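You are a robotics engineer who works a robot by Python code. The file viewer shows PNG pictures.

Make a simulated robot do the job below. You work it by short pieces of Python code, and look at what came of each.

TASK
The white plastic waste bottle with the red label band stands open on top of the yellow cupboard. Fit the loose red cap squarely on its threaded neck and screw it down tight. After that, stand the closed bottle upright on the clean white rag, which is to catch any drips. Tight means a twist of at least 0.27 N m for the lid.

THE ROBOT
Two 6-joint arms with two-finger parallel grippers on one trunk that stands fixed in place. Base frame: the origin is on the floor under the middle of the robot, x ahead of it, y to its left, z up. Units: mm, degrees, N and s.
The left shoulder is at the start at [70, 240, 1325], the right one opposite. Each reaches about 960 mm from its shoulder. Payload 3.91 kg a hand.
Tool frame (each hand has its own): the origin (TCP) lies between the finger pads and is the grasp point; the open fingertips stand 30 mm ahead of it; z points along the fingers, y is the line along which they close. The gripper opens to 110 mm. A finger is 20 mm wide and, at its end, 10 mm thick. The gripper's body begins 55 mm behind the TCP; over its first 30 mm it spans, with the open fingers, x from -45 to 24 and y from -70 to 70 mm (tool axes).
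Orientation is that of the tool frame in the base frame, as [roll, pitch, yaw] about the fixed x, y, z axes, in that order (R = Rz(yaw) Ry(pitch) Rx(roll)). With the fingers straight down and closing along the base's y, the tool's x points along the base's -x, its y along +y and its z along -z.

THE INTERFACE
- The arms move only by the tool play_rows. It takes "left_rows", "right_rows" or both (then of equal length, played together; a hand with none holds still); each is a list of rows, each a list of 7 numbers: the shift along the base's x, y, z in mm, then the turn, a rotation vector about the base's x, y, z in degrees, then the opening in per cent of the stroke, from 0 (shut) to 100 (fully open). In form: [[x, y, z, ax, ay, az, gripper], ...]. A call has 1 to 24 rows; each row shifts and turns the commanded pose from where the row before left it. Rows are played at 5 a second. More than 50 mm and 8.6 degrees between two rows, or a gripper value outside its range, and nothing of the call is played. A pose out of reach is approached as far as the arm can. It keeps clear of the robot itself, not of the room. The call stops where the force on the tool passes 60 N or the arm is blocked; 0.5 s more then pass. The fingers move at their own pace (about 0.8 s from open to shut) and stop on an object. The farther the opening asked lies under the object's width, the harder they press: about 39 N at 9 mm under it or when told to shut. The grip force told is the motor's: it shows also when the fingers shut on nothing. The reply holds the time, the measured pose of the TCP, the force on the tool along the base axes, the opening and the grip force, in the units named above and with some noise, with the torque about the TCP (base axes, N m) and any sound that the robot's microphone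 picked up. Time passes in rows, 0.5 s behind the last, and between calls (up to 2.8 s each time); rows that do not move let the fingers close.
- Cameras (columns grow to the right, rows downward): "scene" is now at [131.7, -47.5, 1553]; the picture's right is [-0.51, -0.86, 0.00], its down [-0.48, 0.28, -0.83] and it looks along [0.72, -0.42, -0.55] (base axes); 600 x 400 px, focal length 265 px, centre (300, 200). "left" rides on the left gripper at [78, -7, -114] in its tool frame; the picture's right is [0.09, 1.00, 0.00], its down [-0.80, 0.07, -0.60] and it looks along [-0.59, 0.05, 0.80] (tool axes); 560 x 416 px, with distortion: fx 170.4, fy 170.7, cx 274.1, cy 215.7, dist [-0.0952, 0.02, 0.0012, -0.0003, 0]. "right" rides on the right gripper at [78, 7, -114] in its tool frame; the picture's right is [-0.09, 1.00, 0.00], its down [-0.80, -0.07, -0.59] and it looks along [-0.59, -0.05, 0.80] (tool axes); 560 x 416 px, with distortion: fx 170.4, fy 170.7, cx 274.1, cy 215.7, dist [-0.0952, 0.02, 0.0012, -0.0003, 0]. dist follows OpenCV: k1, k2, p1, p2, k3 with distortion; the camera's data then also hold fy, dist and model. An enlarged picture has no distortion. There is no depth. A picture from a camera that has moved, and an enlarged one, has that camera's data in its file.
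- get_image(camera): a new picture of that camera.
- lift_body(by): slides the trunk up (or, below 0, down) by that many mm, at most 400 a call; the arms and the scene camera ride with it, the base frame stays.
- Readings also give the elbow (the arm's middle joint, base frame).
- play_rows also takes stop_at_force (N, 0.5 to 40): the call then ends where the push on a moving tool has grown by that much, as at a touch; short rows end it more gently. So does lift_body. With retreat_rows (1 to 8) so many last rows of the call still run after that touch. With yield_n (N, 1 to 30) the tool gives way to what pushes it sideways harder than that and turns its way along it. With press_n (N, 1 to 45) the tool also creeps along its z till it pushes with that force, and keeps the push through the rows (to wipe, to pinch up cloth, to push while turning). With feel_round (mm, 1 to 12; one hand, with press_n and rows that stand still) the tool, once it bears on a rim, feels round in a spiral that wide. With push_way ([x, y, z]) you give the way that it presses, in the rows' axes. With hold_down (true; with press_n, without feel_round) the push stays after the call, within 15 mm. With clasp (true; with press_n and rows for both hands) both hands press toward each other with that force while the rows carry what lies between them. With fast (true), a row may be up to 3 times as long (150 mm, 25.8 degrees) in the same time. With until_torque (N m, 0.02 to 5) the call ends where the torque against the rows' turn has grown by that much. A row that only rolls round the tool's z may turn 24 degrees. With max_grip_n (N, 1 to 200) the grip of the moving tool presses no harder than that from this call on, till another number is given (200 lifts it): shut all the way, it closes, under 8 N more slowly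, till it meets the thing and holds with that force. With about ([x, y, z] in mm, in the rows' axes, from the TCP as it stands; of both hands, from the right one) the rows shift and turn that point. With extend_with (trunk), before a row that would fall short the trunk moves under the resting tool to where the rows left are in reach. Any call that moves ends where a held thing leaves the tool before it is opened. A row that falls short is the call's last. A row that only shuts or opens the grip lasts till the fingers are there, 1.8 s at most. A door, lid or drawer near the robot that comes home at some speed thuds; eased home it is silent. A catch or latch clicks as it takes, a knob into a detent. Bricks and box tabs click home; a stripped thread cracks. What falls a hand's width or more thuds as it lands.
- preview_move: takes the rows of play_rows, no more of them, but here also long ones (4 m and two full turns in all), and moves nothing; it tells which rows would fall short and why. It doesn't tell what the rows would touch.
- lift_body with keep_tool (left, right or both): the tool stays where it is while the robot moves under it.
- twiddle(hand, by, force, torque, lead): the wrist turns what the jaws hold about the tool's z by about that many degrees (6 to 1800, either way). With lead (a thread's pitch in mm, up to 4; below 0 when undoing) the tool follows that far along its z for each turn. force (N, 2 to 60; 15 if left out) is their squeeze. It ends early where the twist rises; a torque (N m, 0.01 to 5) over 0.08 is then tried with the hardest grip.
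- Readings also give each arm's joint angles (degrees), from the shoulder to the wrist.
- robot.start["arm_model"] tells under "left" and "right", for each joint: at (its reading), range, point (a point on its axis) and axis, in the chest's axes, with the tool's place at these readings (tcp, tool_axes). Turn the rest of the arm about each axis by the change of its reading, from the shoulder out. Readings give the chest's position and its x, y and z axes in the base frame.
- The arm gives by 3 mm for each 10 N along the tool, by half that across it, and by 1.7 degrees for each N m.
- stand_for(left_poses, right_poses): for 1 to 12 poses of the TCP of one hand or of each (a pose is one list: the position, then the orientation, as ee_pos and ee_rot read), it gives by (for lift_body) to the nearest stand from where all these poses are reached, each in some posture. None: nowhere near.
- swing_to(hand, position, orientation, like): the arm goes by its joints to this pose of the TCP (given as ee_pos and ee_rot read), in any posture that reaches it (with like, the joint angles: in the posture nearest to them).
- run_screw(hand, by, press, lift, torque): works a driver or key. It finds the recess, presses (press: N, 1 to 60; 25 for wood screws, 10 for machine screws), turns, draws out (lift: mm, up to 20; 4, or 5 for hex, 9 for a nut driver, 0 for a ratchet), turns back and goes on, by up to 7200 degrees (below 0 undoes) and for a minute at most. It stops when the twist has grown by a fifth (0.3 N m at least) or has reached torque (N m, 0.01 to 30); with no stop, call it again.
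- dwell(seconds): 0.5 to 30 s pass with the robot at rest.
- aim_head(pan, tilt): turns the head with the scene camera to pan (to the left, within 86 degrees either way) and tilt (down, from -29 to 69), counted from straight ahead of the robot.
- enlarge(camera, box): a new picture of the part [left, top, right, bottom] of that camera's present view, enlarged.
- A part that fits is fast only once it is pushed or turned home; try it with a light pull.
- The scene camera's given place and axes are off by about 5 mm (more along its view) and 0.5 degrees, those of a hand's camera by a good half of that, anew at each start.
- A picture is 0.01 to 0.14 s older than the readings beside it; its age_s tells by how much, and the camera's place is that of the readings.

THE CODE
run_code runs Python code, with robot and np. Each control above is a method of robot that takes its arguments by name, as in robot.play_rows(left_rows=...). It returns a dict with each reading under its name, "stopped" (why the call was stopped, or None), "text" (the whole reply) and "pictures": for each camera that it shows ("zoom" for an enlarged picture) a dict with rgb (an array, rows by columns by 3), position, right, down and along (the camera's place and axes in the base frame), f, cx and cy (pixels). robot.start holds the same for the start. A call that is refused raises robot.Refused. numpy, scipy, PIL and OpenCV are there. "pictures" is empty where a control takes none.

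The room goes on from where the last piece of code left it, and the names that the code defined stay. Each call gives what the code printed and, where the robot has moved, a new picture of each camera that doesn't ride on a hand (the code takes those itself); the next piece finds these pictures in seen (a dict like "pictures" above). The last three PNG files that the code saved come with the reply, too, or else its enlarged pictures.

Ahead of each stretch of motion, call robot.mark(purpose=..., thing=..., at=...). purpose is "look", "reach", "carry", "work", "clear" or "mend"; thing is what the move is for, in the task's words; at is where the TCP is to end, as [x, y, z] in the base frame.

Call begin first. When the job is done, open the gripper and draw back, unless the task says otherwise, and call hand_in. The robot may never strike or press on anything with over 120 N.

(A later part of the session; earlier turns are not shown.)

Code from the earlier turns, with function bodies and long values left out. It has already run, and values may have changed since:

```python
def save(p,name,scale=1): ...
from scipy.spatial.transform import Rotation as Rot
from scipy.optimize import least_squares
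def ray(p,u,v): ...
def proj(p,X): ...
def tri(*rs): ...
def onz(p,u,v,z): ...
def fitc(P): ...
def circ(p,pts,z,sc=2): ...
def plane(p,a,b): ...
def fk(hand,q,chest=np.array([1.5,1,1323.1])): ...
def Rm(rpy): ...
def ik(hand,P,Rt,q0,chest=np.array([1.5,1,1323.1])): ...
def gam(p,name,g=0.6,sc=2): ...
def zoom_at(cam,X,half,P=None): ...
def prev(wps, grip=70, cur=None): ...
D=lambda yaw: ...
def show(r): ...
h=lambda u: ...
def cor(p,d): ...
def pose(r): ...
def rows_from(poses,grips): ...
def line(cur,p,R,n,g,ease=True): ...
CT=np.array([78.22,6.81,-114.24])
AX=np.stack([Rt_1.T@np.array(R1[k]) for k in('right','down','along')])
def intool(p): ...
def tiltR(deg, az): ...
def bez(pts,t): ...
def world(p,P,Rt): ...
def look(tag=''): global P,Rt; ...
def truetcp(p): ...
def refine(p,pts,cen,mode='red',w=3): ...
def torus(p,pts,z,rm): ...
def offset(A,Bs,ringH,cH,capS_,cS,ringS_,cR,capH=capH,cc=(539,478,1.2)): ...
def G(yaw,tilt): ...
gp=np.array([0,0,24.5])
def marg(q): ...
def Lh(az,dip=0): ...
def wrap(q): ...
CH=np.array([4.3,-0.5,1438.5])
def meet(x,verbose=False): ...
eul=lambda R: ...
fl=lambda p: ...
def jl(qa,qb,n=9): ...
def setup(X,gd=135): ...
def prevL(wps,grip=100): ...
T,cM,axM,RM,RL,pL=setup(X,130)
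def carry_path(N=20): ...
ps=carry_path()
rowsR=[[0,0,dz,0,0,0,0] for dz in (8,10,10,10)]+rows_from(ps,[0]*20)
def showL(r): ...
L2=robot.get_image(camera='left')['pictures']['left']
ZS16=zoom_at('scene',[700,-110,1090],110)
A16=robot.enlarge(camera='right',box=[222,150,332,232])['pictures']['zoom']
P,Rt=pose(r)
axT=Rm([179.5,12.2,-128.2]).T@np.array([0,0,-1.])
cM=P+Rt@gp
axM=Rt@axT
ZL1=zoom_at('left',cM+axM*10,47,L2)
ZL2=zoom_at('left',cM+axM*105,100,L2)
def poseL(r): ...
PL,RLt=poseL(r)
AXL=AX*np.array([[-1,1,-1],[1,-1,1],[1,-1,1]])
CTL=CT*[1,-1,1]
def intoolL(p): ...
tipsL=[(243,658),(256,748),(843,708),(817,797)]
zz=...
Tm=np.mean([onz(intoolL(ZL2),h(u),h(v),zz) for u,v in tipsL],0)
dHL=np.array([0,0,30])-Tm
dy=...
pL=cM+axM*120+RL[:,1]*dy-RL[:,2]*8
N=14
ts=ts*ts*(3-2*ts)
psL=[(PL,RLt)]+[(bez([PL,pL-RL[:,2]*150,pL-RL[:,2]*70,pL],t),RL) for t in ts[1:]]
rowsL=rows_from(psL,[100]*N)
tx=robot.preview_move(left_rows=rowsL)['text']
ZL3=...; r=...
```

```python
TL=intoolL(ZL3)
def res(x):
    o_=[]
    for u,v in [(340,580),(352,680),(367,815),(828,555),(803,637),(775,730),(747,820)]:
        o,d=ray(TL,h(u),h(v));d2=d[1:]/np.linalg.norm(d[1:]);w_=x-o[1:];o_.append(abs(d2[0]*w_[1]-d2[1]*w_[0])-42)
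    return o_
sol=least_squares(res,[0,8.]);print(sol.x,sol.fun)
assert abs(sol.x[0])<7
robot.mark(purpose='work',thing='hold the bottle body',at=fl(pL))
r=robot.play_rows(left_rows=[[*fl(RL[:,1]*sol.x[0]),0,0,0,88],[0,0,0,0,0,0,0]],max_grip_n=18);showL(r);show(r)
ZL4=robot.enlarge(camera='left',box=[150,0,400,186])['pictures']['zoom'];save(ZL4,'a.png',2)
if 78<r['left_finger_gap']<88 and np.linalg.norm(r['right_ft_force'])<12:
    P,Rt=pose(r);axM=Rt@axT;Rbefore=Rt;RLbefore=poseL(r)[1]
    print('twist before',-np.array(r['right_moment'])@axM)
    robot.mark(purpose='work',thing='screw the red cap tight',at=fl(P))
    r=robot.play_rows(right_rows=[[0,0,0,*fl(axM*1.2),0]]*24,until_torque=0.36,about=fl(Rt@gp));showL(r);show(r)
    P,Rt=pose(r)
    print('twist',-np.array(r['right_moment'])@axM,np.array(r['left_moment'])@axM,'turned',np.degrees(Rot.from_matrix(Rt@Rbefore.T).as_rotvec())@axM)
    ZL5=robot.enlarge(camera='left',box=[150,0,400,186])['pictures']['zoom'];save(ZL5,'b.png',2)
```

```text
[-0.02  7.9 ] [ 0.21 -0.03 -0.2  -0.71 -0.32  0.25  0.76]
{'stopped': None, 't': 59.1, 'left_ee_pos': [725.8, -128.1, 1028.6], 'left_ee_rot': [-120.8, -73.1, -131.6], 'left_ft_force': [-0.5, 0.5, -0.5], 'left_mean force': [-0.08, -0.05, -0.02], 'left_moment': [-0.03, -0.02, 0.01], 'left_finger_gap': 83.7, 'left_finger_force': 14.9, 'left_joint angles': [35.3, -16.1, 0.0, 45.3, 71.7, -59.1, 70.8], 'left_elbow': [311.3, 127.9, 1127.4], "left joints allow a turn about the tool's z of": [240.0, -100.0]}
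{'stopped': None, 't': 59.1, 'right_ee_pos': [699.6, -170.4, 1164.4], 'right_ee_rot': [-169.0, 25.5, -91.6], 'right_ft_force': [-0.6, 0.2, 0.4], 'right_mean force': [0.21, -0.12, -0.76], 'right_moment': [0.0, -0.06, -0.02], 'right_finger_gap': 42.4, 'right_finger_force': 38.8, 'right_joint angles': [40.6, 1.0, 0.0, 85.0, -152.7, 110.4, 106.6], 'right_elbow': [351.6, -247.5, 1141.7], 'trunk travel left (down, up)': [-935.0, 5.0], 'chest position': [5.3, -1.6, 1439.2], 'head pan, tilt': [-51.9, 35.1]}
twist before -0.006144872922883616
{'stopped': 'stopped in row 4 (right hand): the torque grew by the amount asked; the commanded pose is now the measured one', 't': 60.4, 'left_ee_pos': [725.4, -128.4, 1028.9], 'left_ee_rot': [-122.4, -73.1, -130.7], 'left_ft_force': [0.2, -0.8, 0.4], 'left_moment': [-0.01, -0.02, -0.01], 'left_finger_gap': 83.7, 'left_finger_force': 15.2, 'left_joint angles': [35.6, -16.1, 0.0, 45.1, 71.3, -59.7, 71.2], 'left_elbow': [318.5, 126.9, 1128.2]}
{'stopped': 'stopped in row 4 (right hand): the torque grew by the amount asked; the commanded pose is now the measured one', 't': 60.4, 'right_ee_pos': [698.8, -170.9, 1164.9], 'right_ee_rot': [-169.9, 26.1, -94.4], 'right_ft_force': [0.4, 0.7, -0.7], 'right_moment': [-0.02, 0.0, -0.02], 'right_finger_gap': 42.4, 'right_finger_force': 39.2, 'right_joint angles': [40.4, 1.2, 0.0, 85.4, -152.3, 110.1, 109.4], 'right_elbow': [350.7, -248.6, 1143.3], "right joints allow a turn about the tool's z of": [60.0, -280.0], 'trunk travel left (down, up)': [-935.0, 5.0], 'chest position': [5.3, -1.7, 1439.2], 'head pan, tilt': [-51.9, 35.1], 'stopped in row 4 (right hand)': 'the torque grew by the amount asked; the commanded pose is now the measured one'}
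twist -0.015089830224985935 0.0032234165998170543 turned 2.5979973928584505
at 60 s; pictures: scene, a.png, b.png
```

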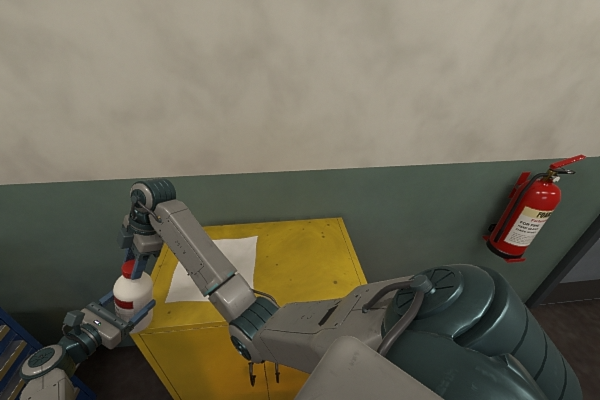

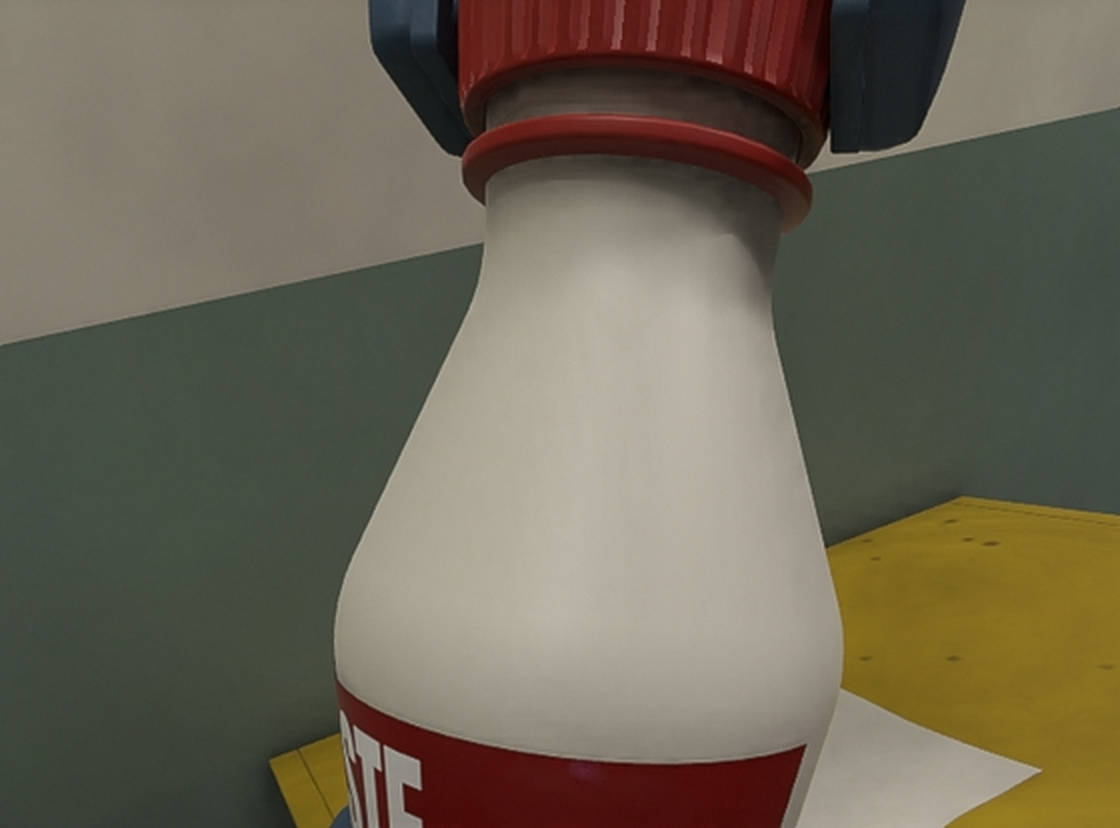

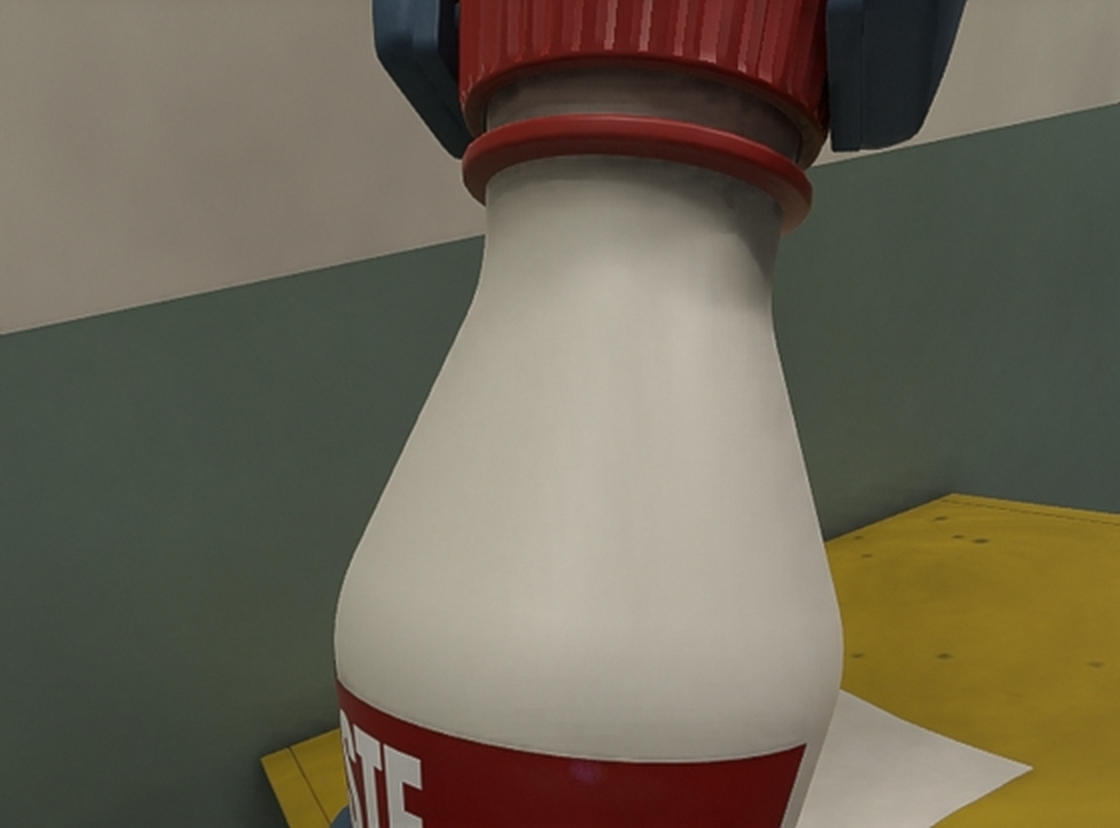

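```python
P,Rt=pose(r);PL,RLt=poseL(r)
Rg=Rot.from_euler('z',20,degrees=True).as_matrix()@Rm([179.6,12.1,-128.2])
ca=P+Rt@gp;cb=np.array([759,-406,1133.])
N=17;sm=lambda t:np.clip(t,0,1)**2*(3-2*np.clip(t,0,1))
rv=Rot.from_matrix(Rg@Rt.T).as_rotvec()
psR=[];psL=[]
for i in range(N+1):
    t=sm((i-3)/(N-3));R=Rot.from_rotvec(rv*t).as_matrix()@Rt
    c=bez([ca,ca+[40,-80,6],cb+[0,50,14],cb],t);psR.append((c-R@gp,R))
    u=sm(i/10);psL.append((PL-RLt[:,2]*190*u,RLt))
q=r['right_joint angles']
for p,R in psR[3::2]:
    q,e=ik('right',p,R,q,CH);print(p,q,round(marg(q),1))
rowsR=rows_from(psR,[0]*N);rowsL=rows_from(psL,[100]*N)
tx=robot.preview_move(left_rows=rowsL,right_rows=rowsR)['text'];print(tx)
if tx.startswith('every'):
    robot.mark(purpose='clear',thing='let go of the bottle body',at=fl(psL[-1][0]))
    r=robot.play_rows(left_rows=[[0,0,0,0,0,0,100]]);print(r['left_finger_gap'])
    assert r['left_finger_gap']>104
    robot.mark(purpose='carry',thing='closed bottle onto the clean white rag',at=fl(psR[-1][0]-[0,0,13]))
    r=robot.play_rows(left_rows=rowsL,right_rows=rowsR);showL(r);show(r)
    ZL6=zoom_at('left',[759,-406,1000],90);save(ZL6,'a.png',2)
    ZS18=zoom_at('scene',[759,-406,990],80);save(ZS18,'b.png',2)
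```

```text
[ 698.8 -170.9 1164.9] [  40.49    1.3     0.     84.69 -152.29  109.98  109.18] 5.0
[ 705.38 -184.21 1166.  ] [  41.64    2.6     0.     82.89 -151.89  110.06  109.1 ] 4.9
[ 720.34 -220.8  1168.07] [  44.41    5.95   -0.     78.19 -151.08  110.2   108.45] 4.8
[ 736.32 -273.54 1169.07] [  47.88   10.27    0.     71.55 -150.73  110.17  106.72] 4.8
[ 748.33 -329.73 1167.56] [  51.39   14.25    0.     64.02 -151.65  109.69  104.1 ] 5.3
[ 754.86 -375.31 1163.62] [  54.34   16.99   -0.     57.15 -153.7   108.81  101.64] 6.2
[ 757.18 -402.33 1159.1 ] [  56.21   18.35   -0.     52.53 -155.74  108.01  100.22] 7.0
[ 757.56 -410.93 1156.96] [  56.82   18.72    0.     50.93 -156.62  107.69   99.83] 7.3
every row is in reach
109.8
{'stopped': None, 't': 65.7, 'left_ee_pos': [664.8, 50.1, 1060.1], 'left_ee_rot': [-122.6, -73.1, -130.6], 'left_ft_force': [-0.6, -0.1, -0.2], 'left_moment': [0.0, 0.0, 0.0], 'left_finger_gap': 109.8, 'left_finger_force': 0.2, 'left_joint angles': [22.2, -1.1, 0.0, 74.8, 77.5, -73.1, 85.6], 'left_elbow': [239.4, 230.1, 1067.3], "left joints allow a turn about the tool's z of": [250.0, -80.0]}
{'stopped': None, 't': 65.7, 'right_ee_pos': [759.1, -408.7, 1155.2], 'right_ee_rot': [179.6, 12.4, -108.1], 'right_ft_force': [0.5, 0.6, -1.7], 'right_moment': [-0.02, -0.03, -0.04], 'right_finger_gap': 42.4, 'right_finger_force': 38.8, 'right_joint angles': [56.3, 18.7, 0.0, 52.4, -156.2, 108.0, 100.4], 'right_elbow': [405.4, -369.7, 1244.4], "right joints allow a turn about the tool's z of": [70.0, -270.0], 'trunk travel left (down, up)': [-935.0, 5.0], 'chest position': [5.3, -1.8, 1439.2], 'head pan, tilt': [-51.9, 35.1]}
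at 66 s; pictures: scene, a.png, b.png
```

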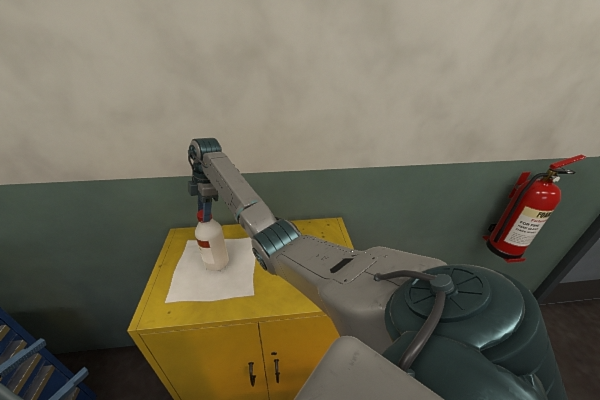

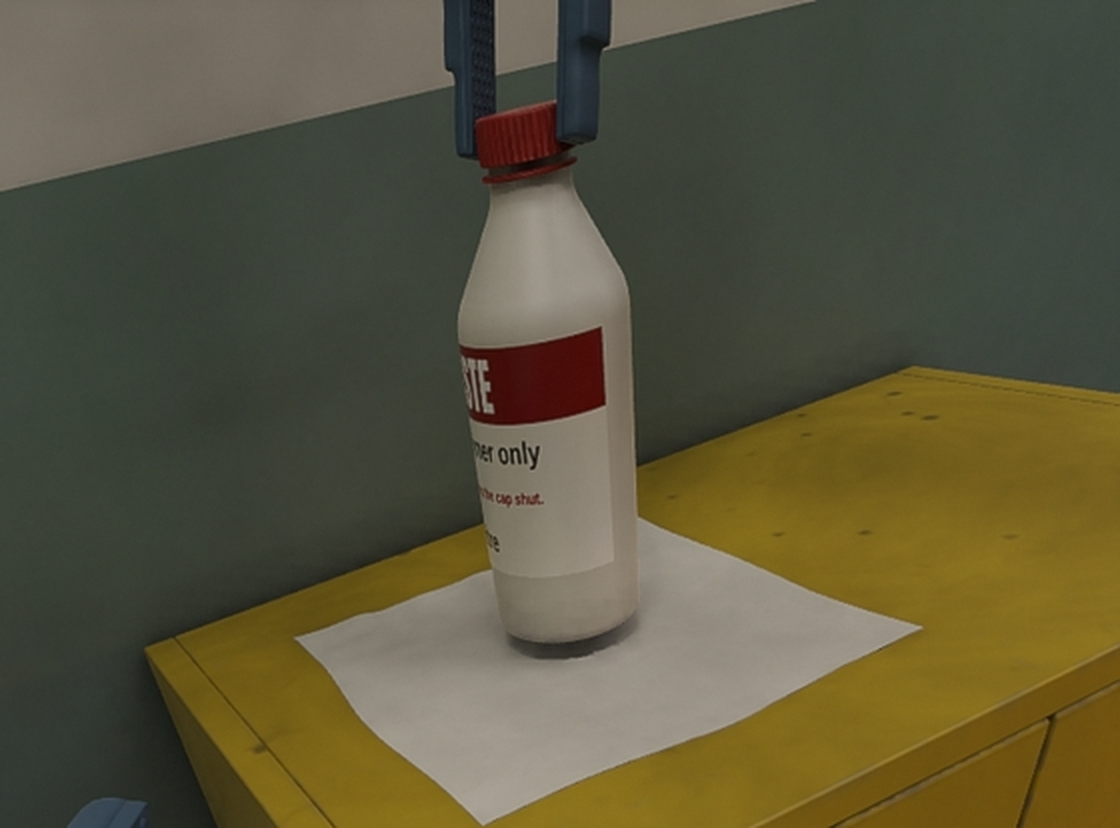

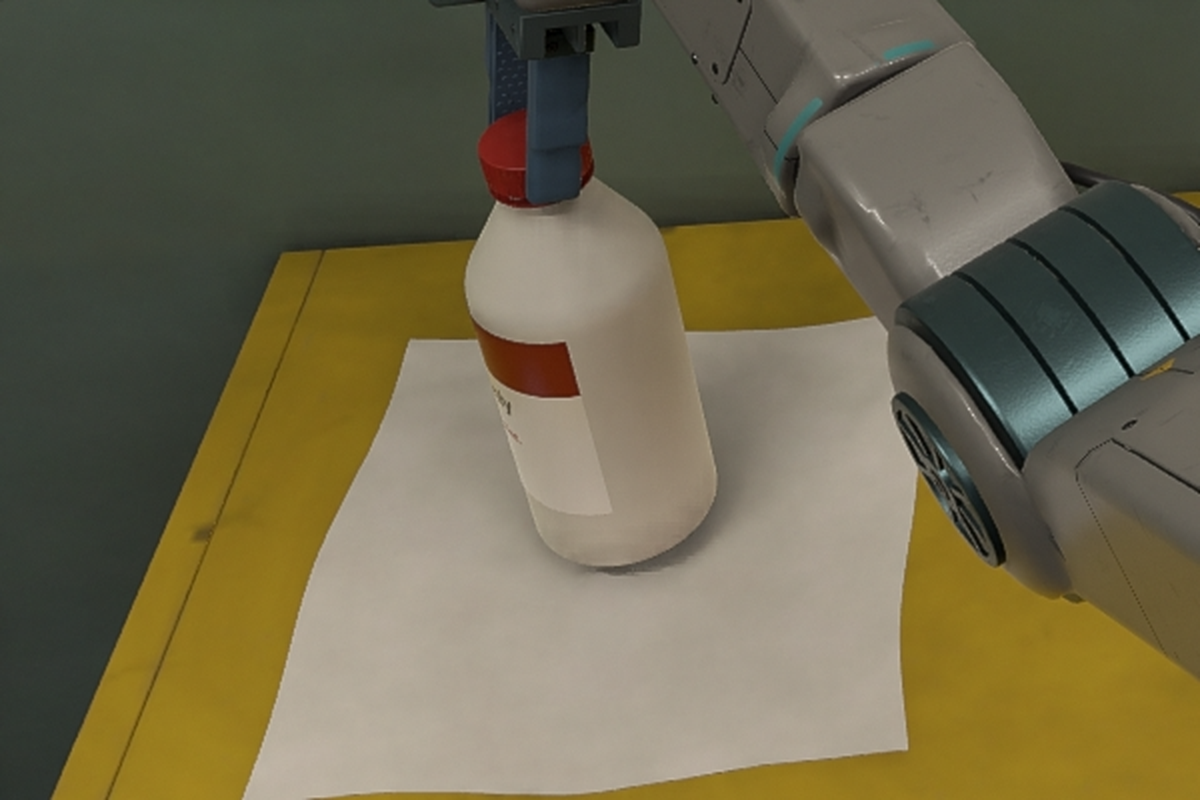

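```python
r=robot.play_rows(right_rows=[[0,0,-3,0,0,0,0]]*2+[[0,0,-1.5,0,0,0,0]]*12,stop_at_force=4);show(r)
ZL7=zoom_at('left',[759,-406,1000],90);save(ZL7,'a.png',2)
P,Rt=pose(r);N=10;end=P+[-45,-105,70]
psB=[(bez([P,P+[-3,-10,45],end+[20,45,0],end],sm(i/N)),tiltR(7*sm(i/N),-20)@Rt) for i in range(N+1)]
q=r['right_joint angles']
for p,R in psB[::2]:
    q,e=ik('right',p,R,q,CH);print(p,q,round(marg(q),1))
rowsB=[[0,0,0,0,0,0,65]]+rows_from(psB,list(np.linspace(72,100,N)))
print(robot.preview_move(right_rows=rowsB)['text'])
```

```text
{'stopped': "stopped in row 10 (right hand): the force on the tool changed by as much as was asked; the commanded pose now lies on the row's line, as far along as the tool got", 't': 68.1, 'right_ee_pos': [759.3, -409.3, 1144.0], 'right_ee_rot': [179.7, 12.4, -108.2], 'right_ft_force': [0.3, 0.3, 0.8], 'right_moment': [0.03, 0.05, -0.02], 'right_finger_gap': 42.4, 'right_finger_force': 39.0, 'right_joint angles': [55.8, 18.6, 0.0, 51.4, -156.2, 106.7, 100.0], 'right_elbow': [402.9, -369.8, 1237.6], "right joints allow a turn about the tool's z of": [70.0, -270.0], 'trunk travel left (down, up)': [-935.0, 5.0], 'chest position': [5.3, -1.8, 1439.2], 'head pan, tilt': [-51.9, 35.1], 'stopped in row 10 (right hand)': "the force on the tool changed by as much as was asked; the commanded pose now lies on the row's line, as far along as the tool got"}
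[ 759.3 -409.3 1144. ] [  56.29   18.5     0.     49.85 -156.5   105.98   99.51] 7.5
[ 757.77 -413.67 1157.39] [  56.45   19.07    0.     51.58 -156.12  107.18   99.72] 7.8
[ 749.99 -432.77 1183.87] [  56.43   21.3    -0.     55.31 -154.57  109.44   99.6 ] 5.6
[ 735.25 -466.88 1204.93] [  55.68   25.2    -0.     58.83 -151.69  110.81   98.6 ] 4.2
[ 720.58 -500.15 1213.19] [  54.41   29.02    0.     60.84 -148.7   110.62   97.26] 4.4
[ 714.3 -514.3 1214. ] [  53.7    30.66    0.     61.42 -147.37  110.14   96.61] 4.9
every row is in reach
at 68 s; pictures: scene, a.png
```

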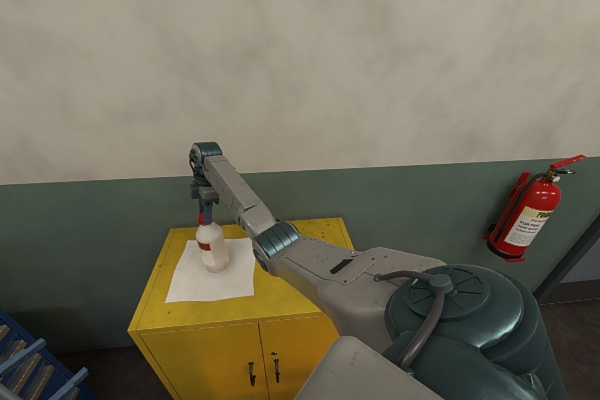

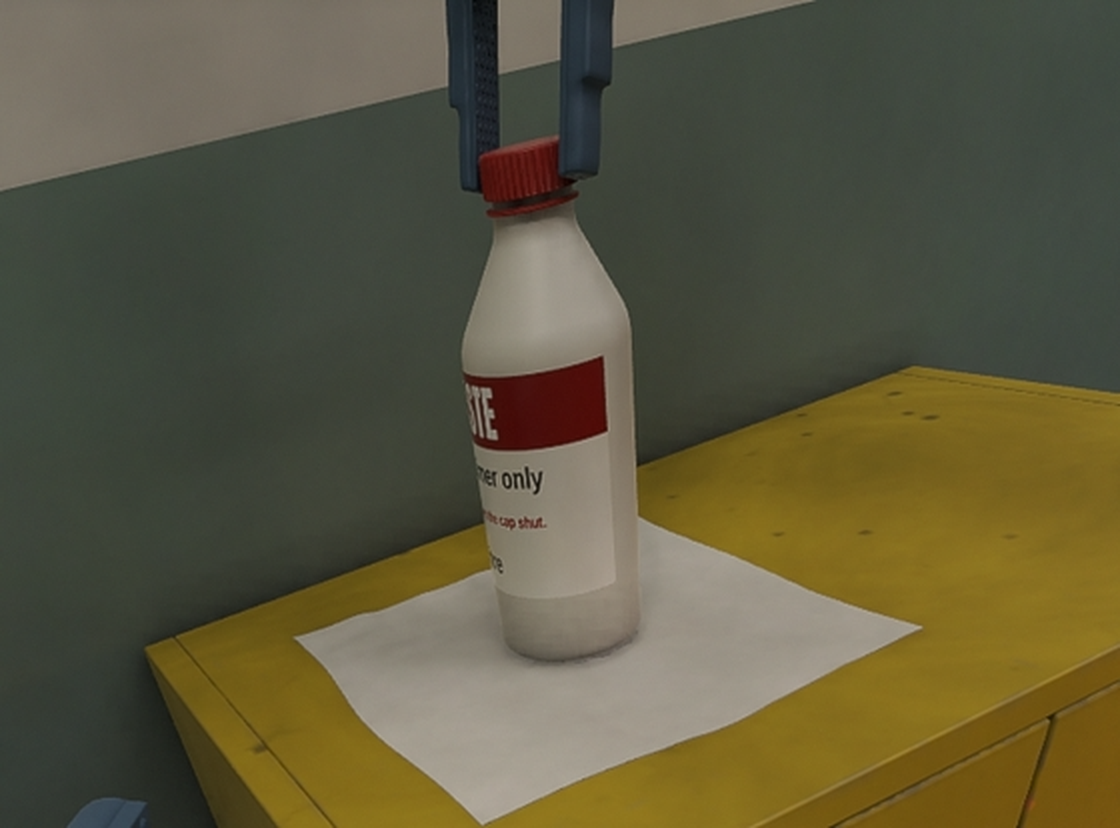

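```python
robot.mark(purpose='clear',thing='closed bottle on the rag',at=fl(end))
r=robot.play_rows(right_rows=rowsB);show(r)
ZL8=zoom_at('left',[759,-406,1000],90);save(ZL8,'a.png',2)
ZL9=zoom_at('left',[760,-404,1110],40);save(ZL9,'b.png',2)
ZS19=zoom_at('scene',[759,-406,970],90);save(ZS19,'c.png',2)
```

```text
{'stopped': None, 't': 71.1, 'right_ee_pos': [713.9, -512.9, 1212.0], 'right_ee_rot': [-173.2, 12.1, -106.4], 'right_ft_force': [0.2, 1.0, -0.1], 'right_moment': [0.0, -0.02, -0.02], 'right_finger_gap': 110.2, 'right_finger_force': 0.1, 'right_joint angles': [53.3, 30.7, 0.0, 62.7, -147.0, 110.7, 96.9], 'right_elbow': [363.5, -449.3, 1246.8], "right joints allow a turn about the tool's z of": [70.0, -260.0], 'trunk travel left (down, up)': [-935.0, 5.0], 'chest position': [5.0, -1.5, 1438.7], 'head pan, tilt': [-51.9, 35.1]}
at 71 s; pictures: scene, a.png, b.png, c.png
```

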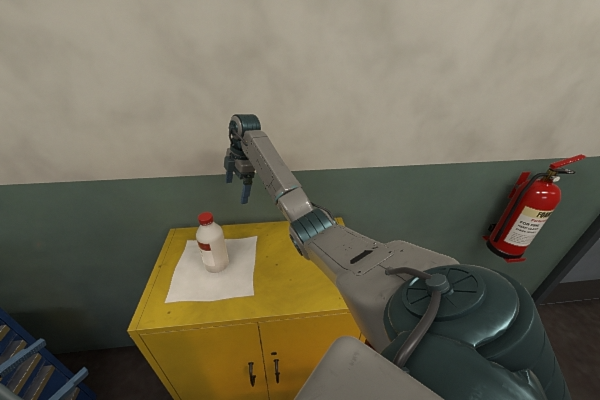

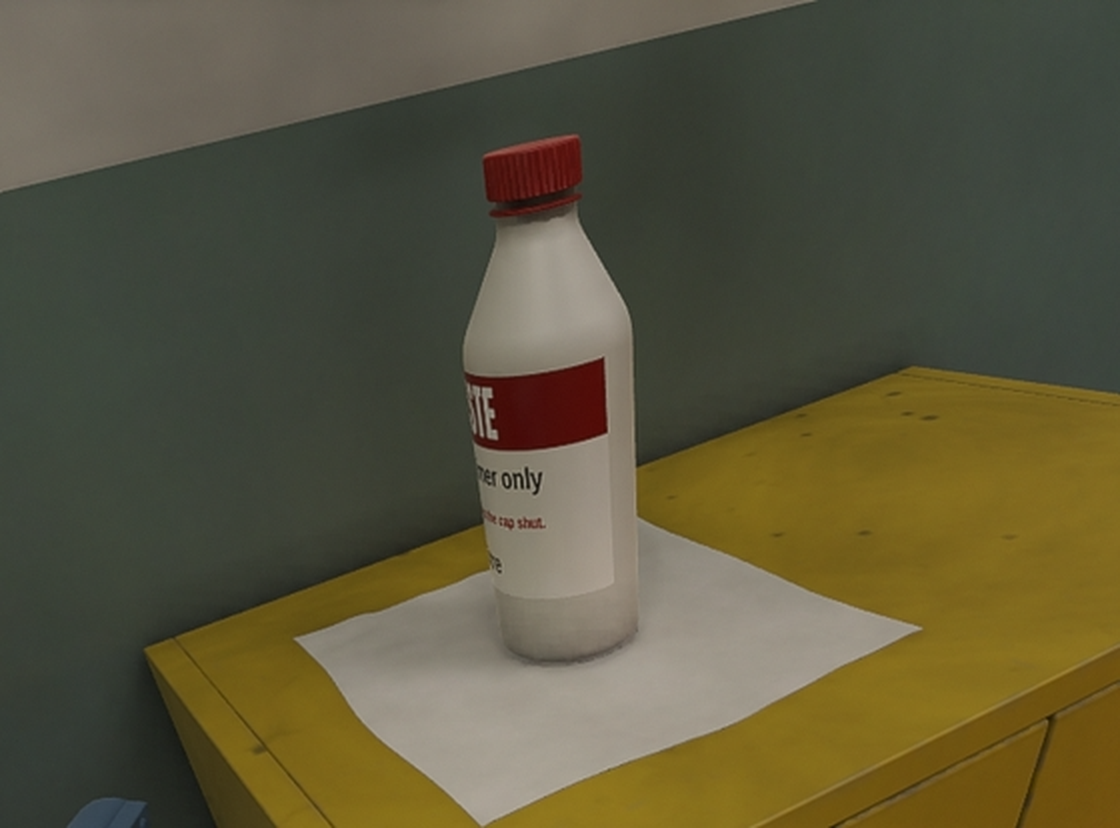

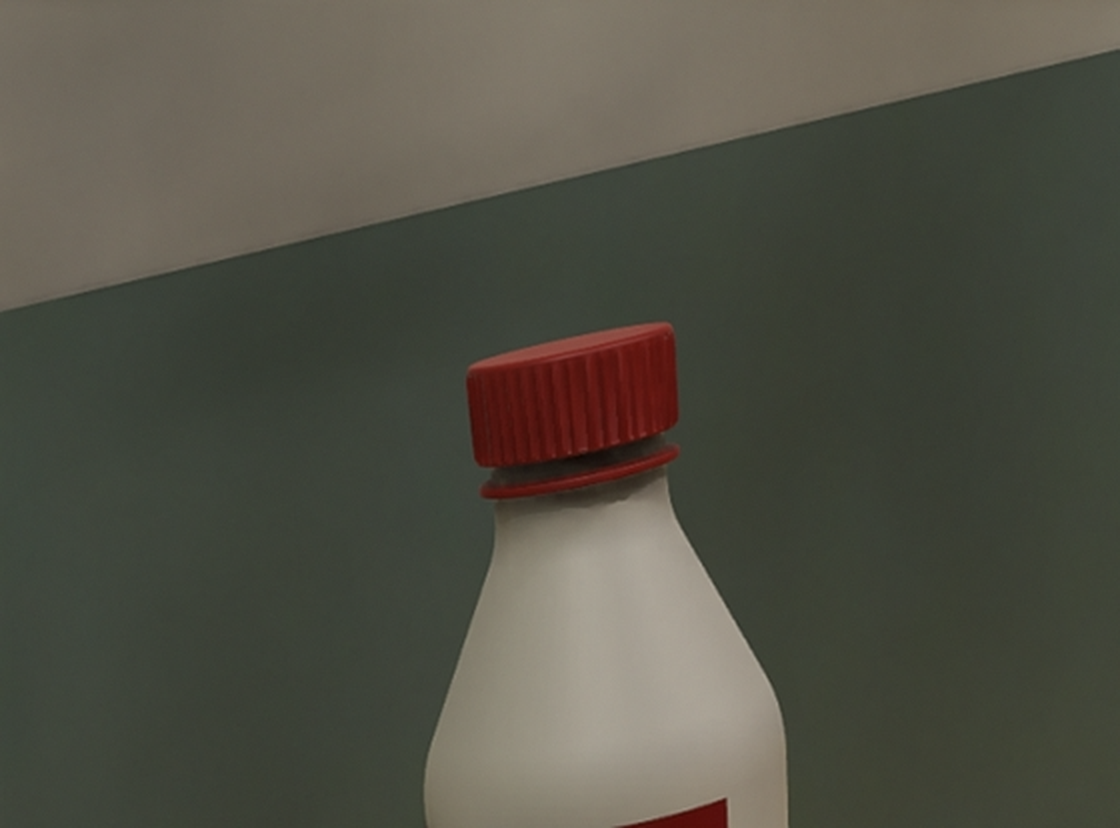

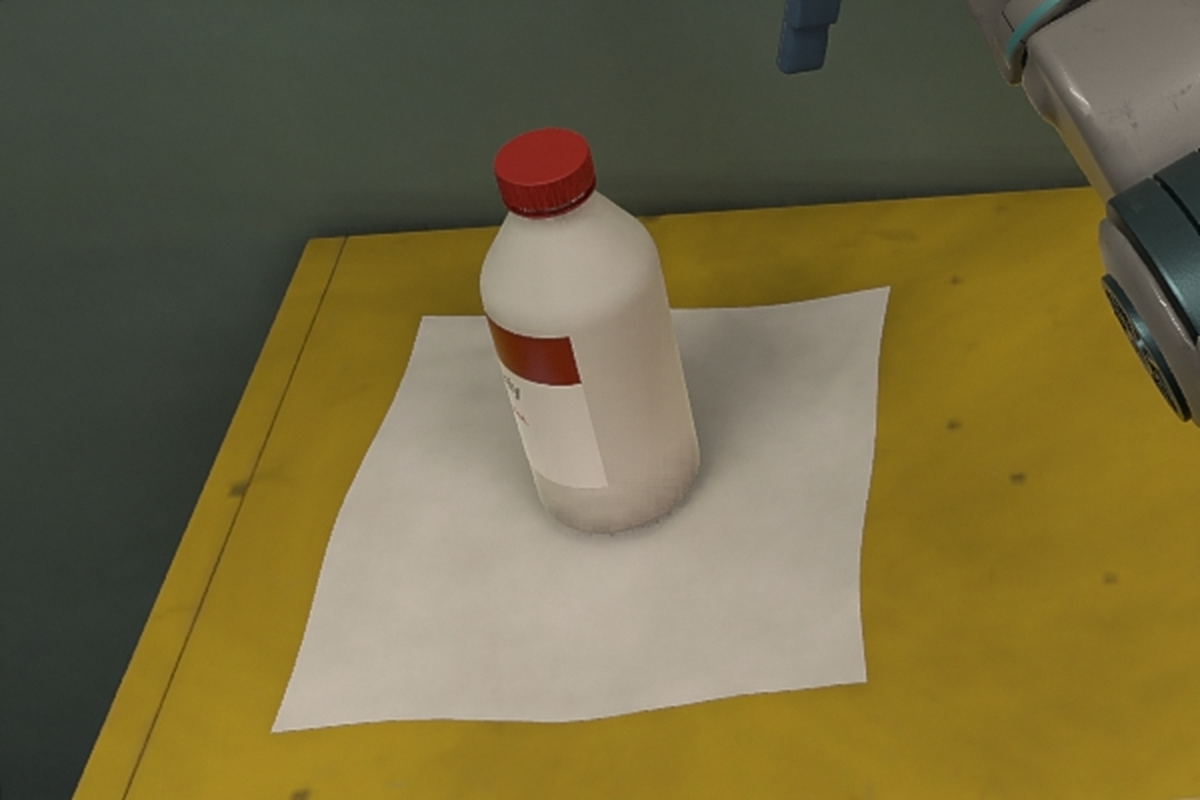

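Request:
hand_in()

```text
Handed in.
```

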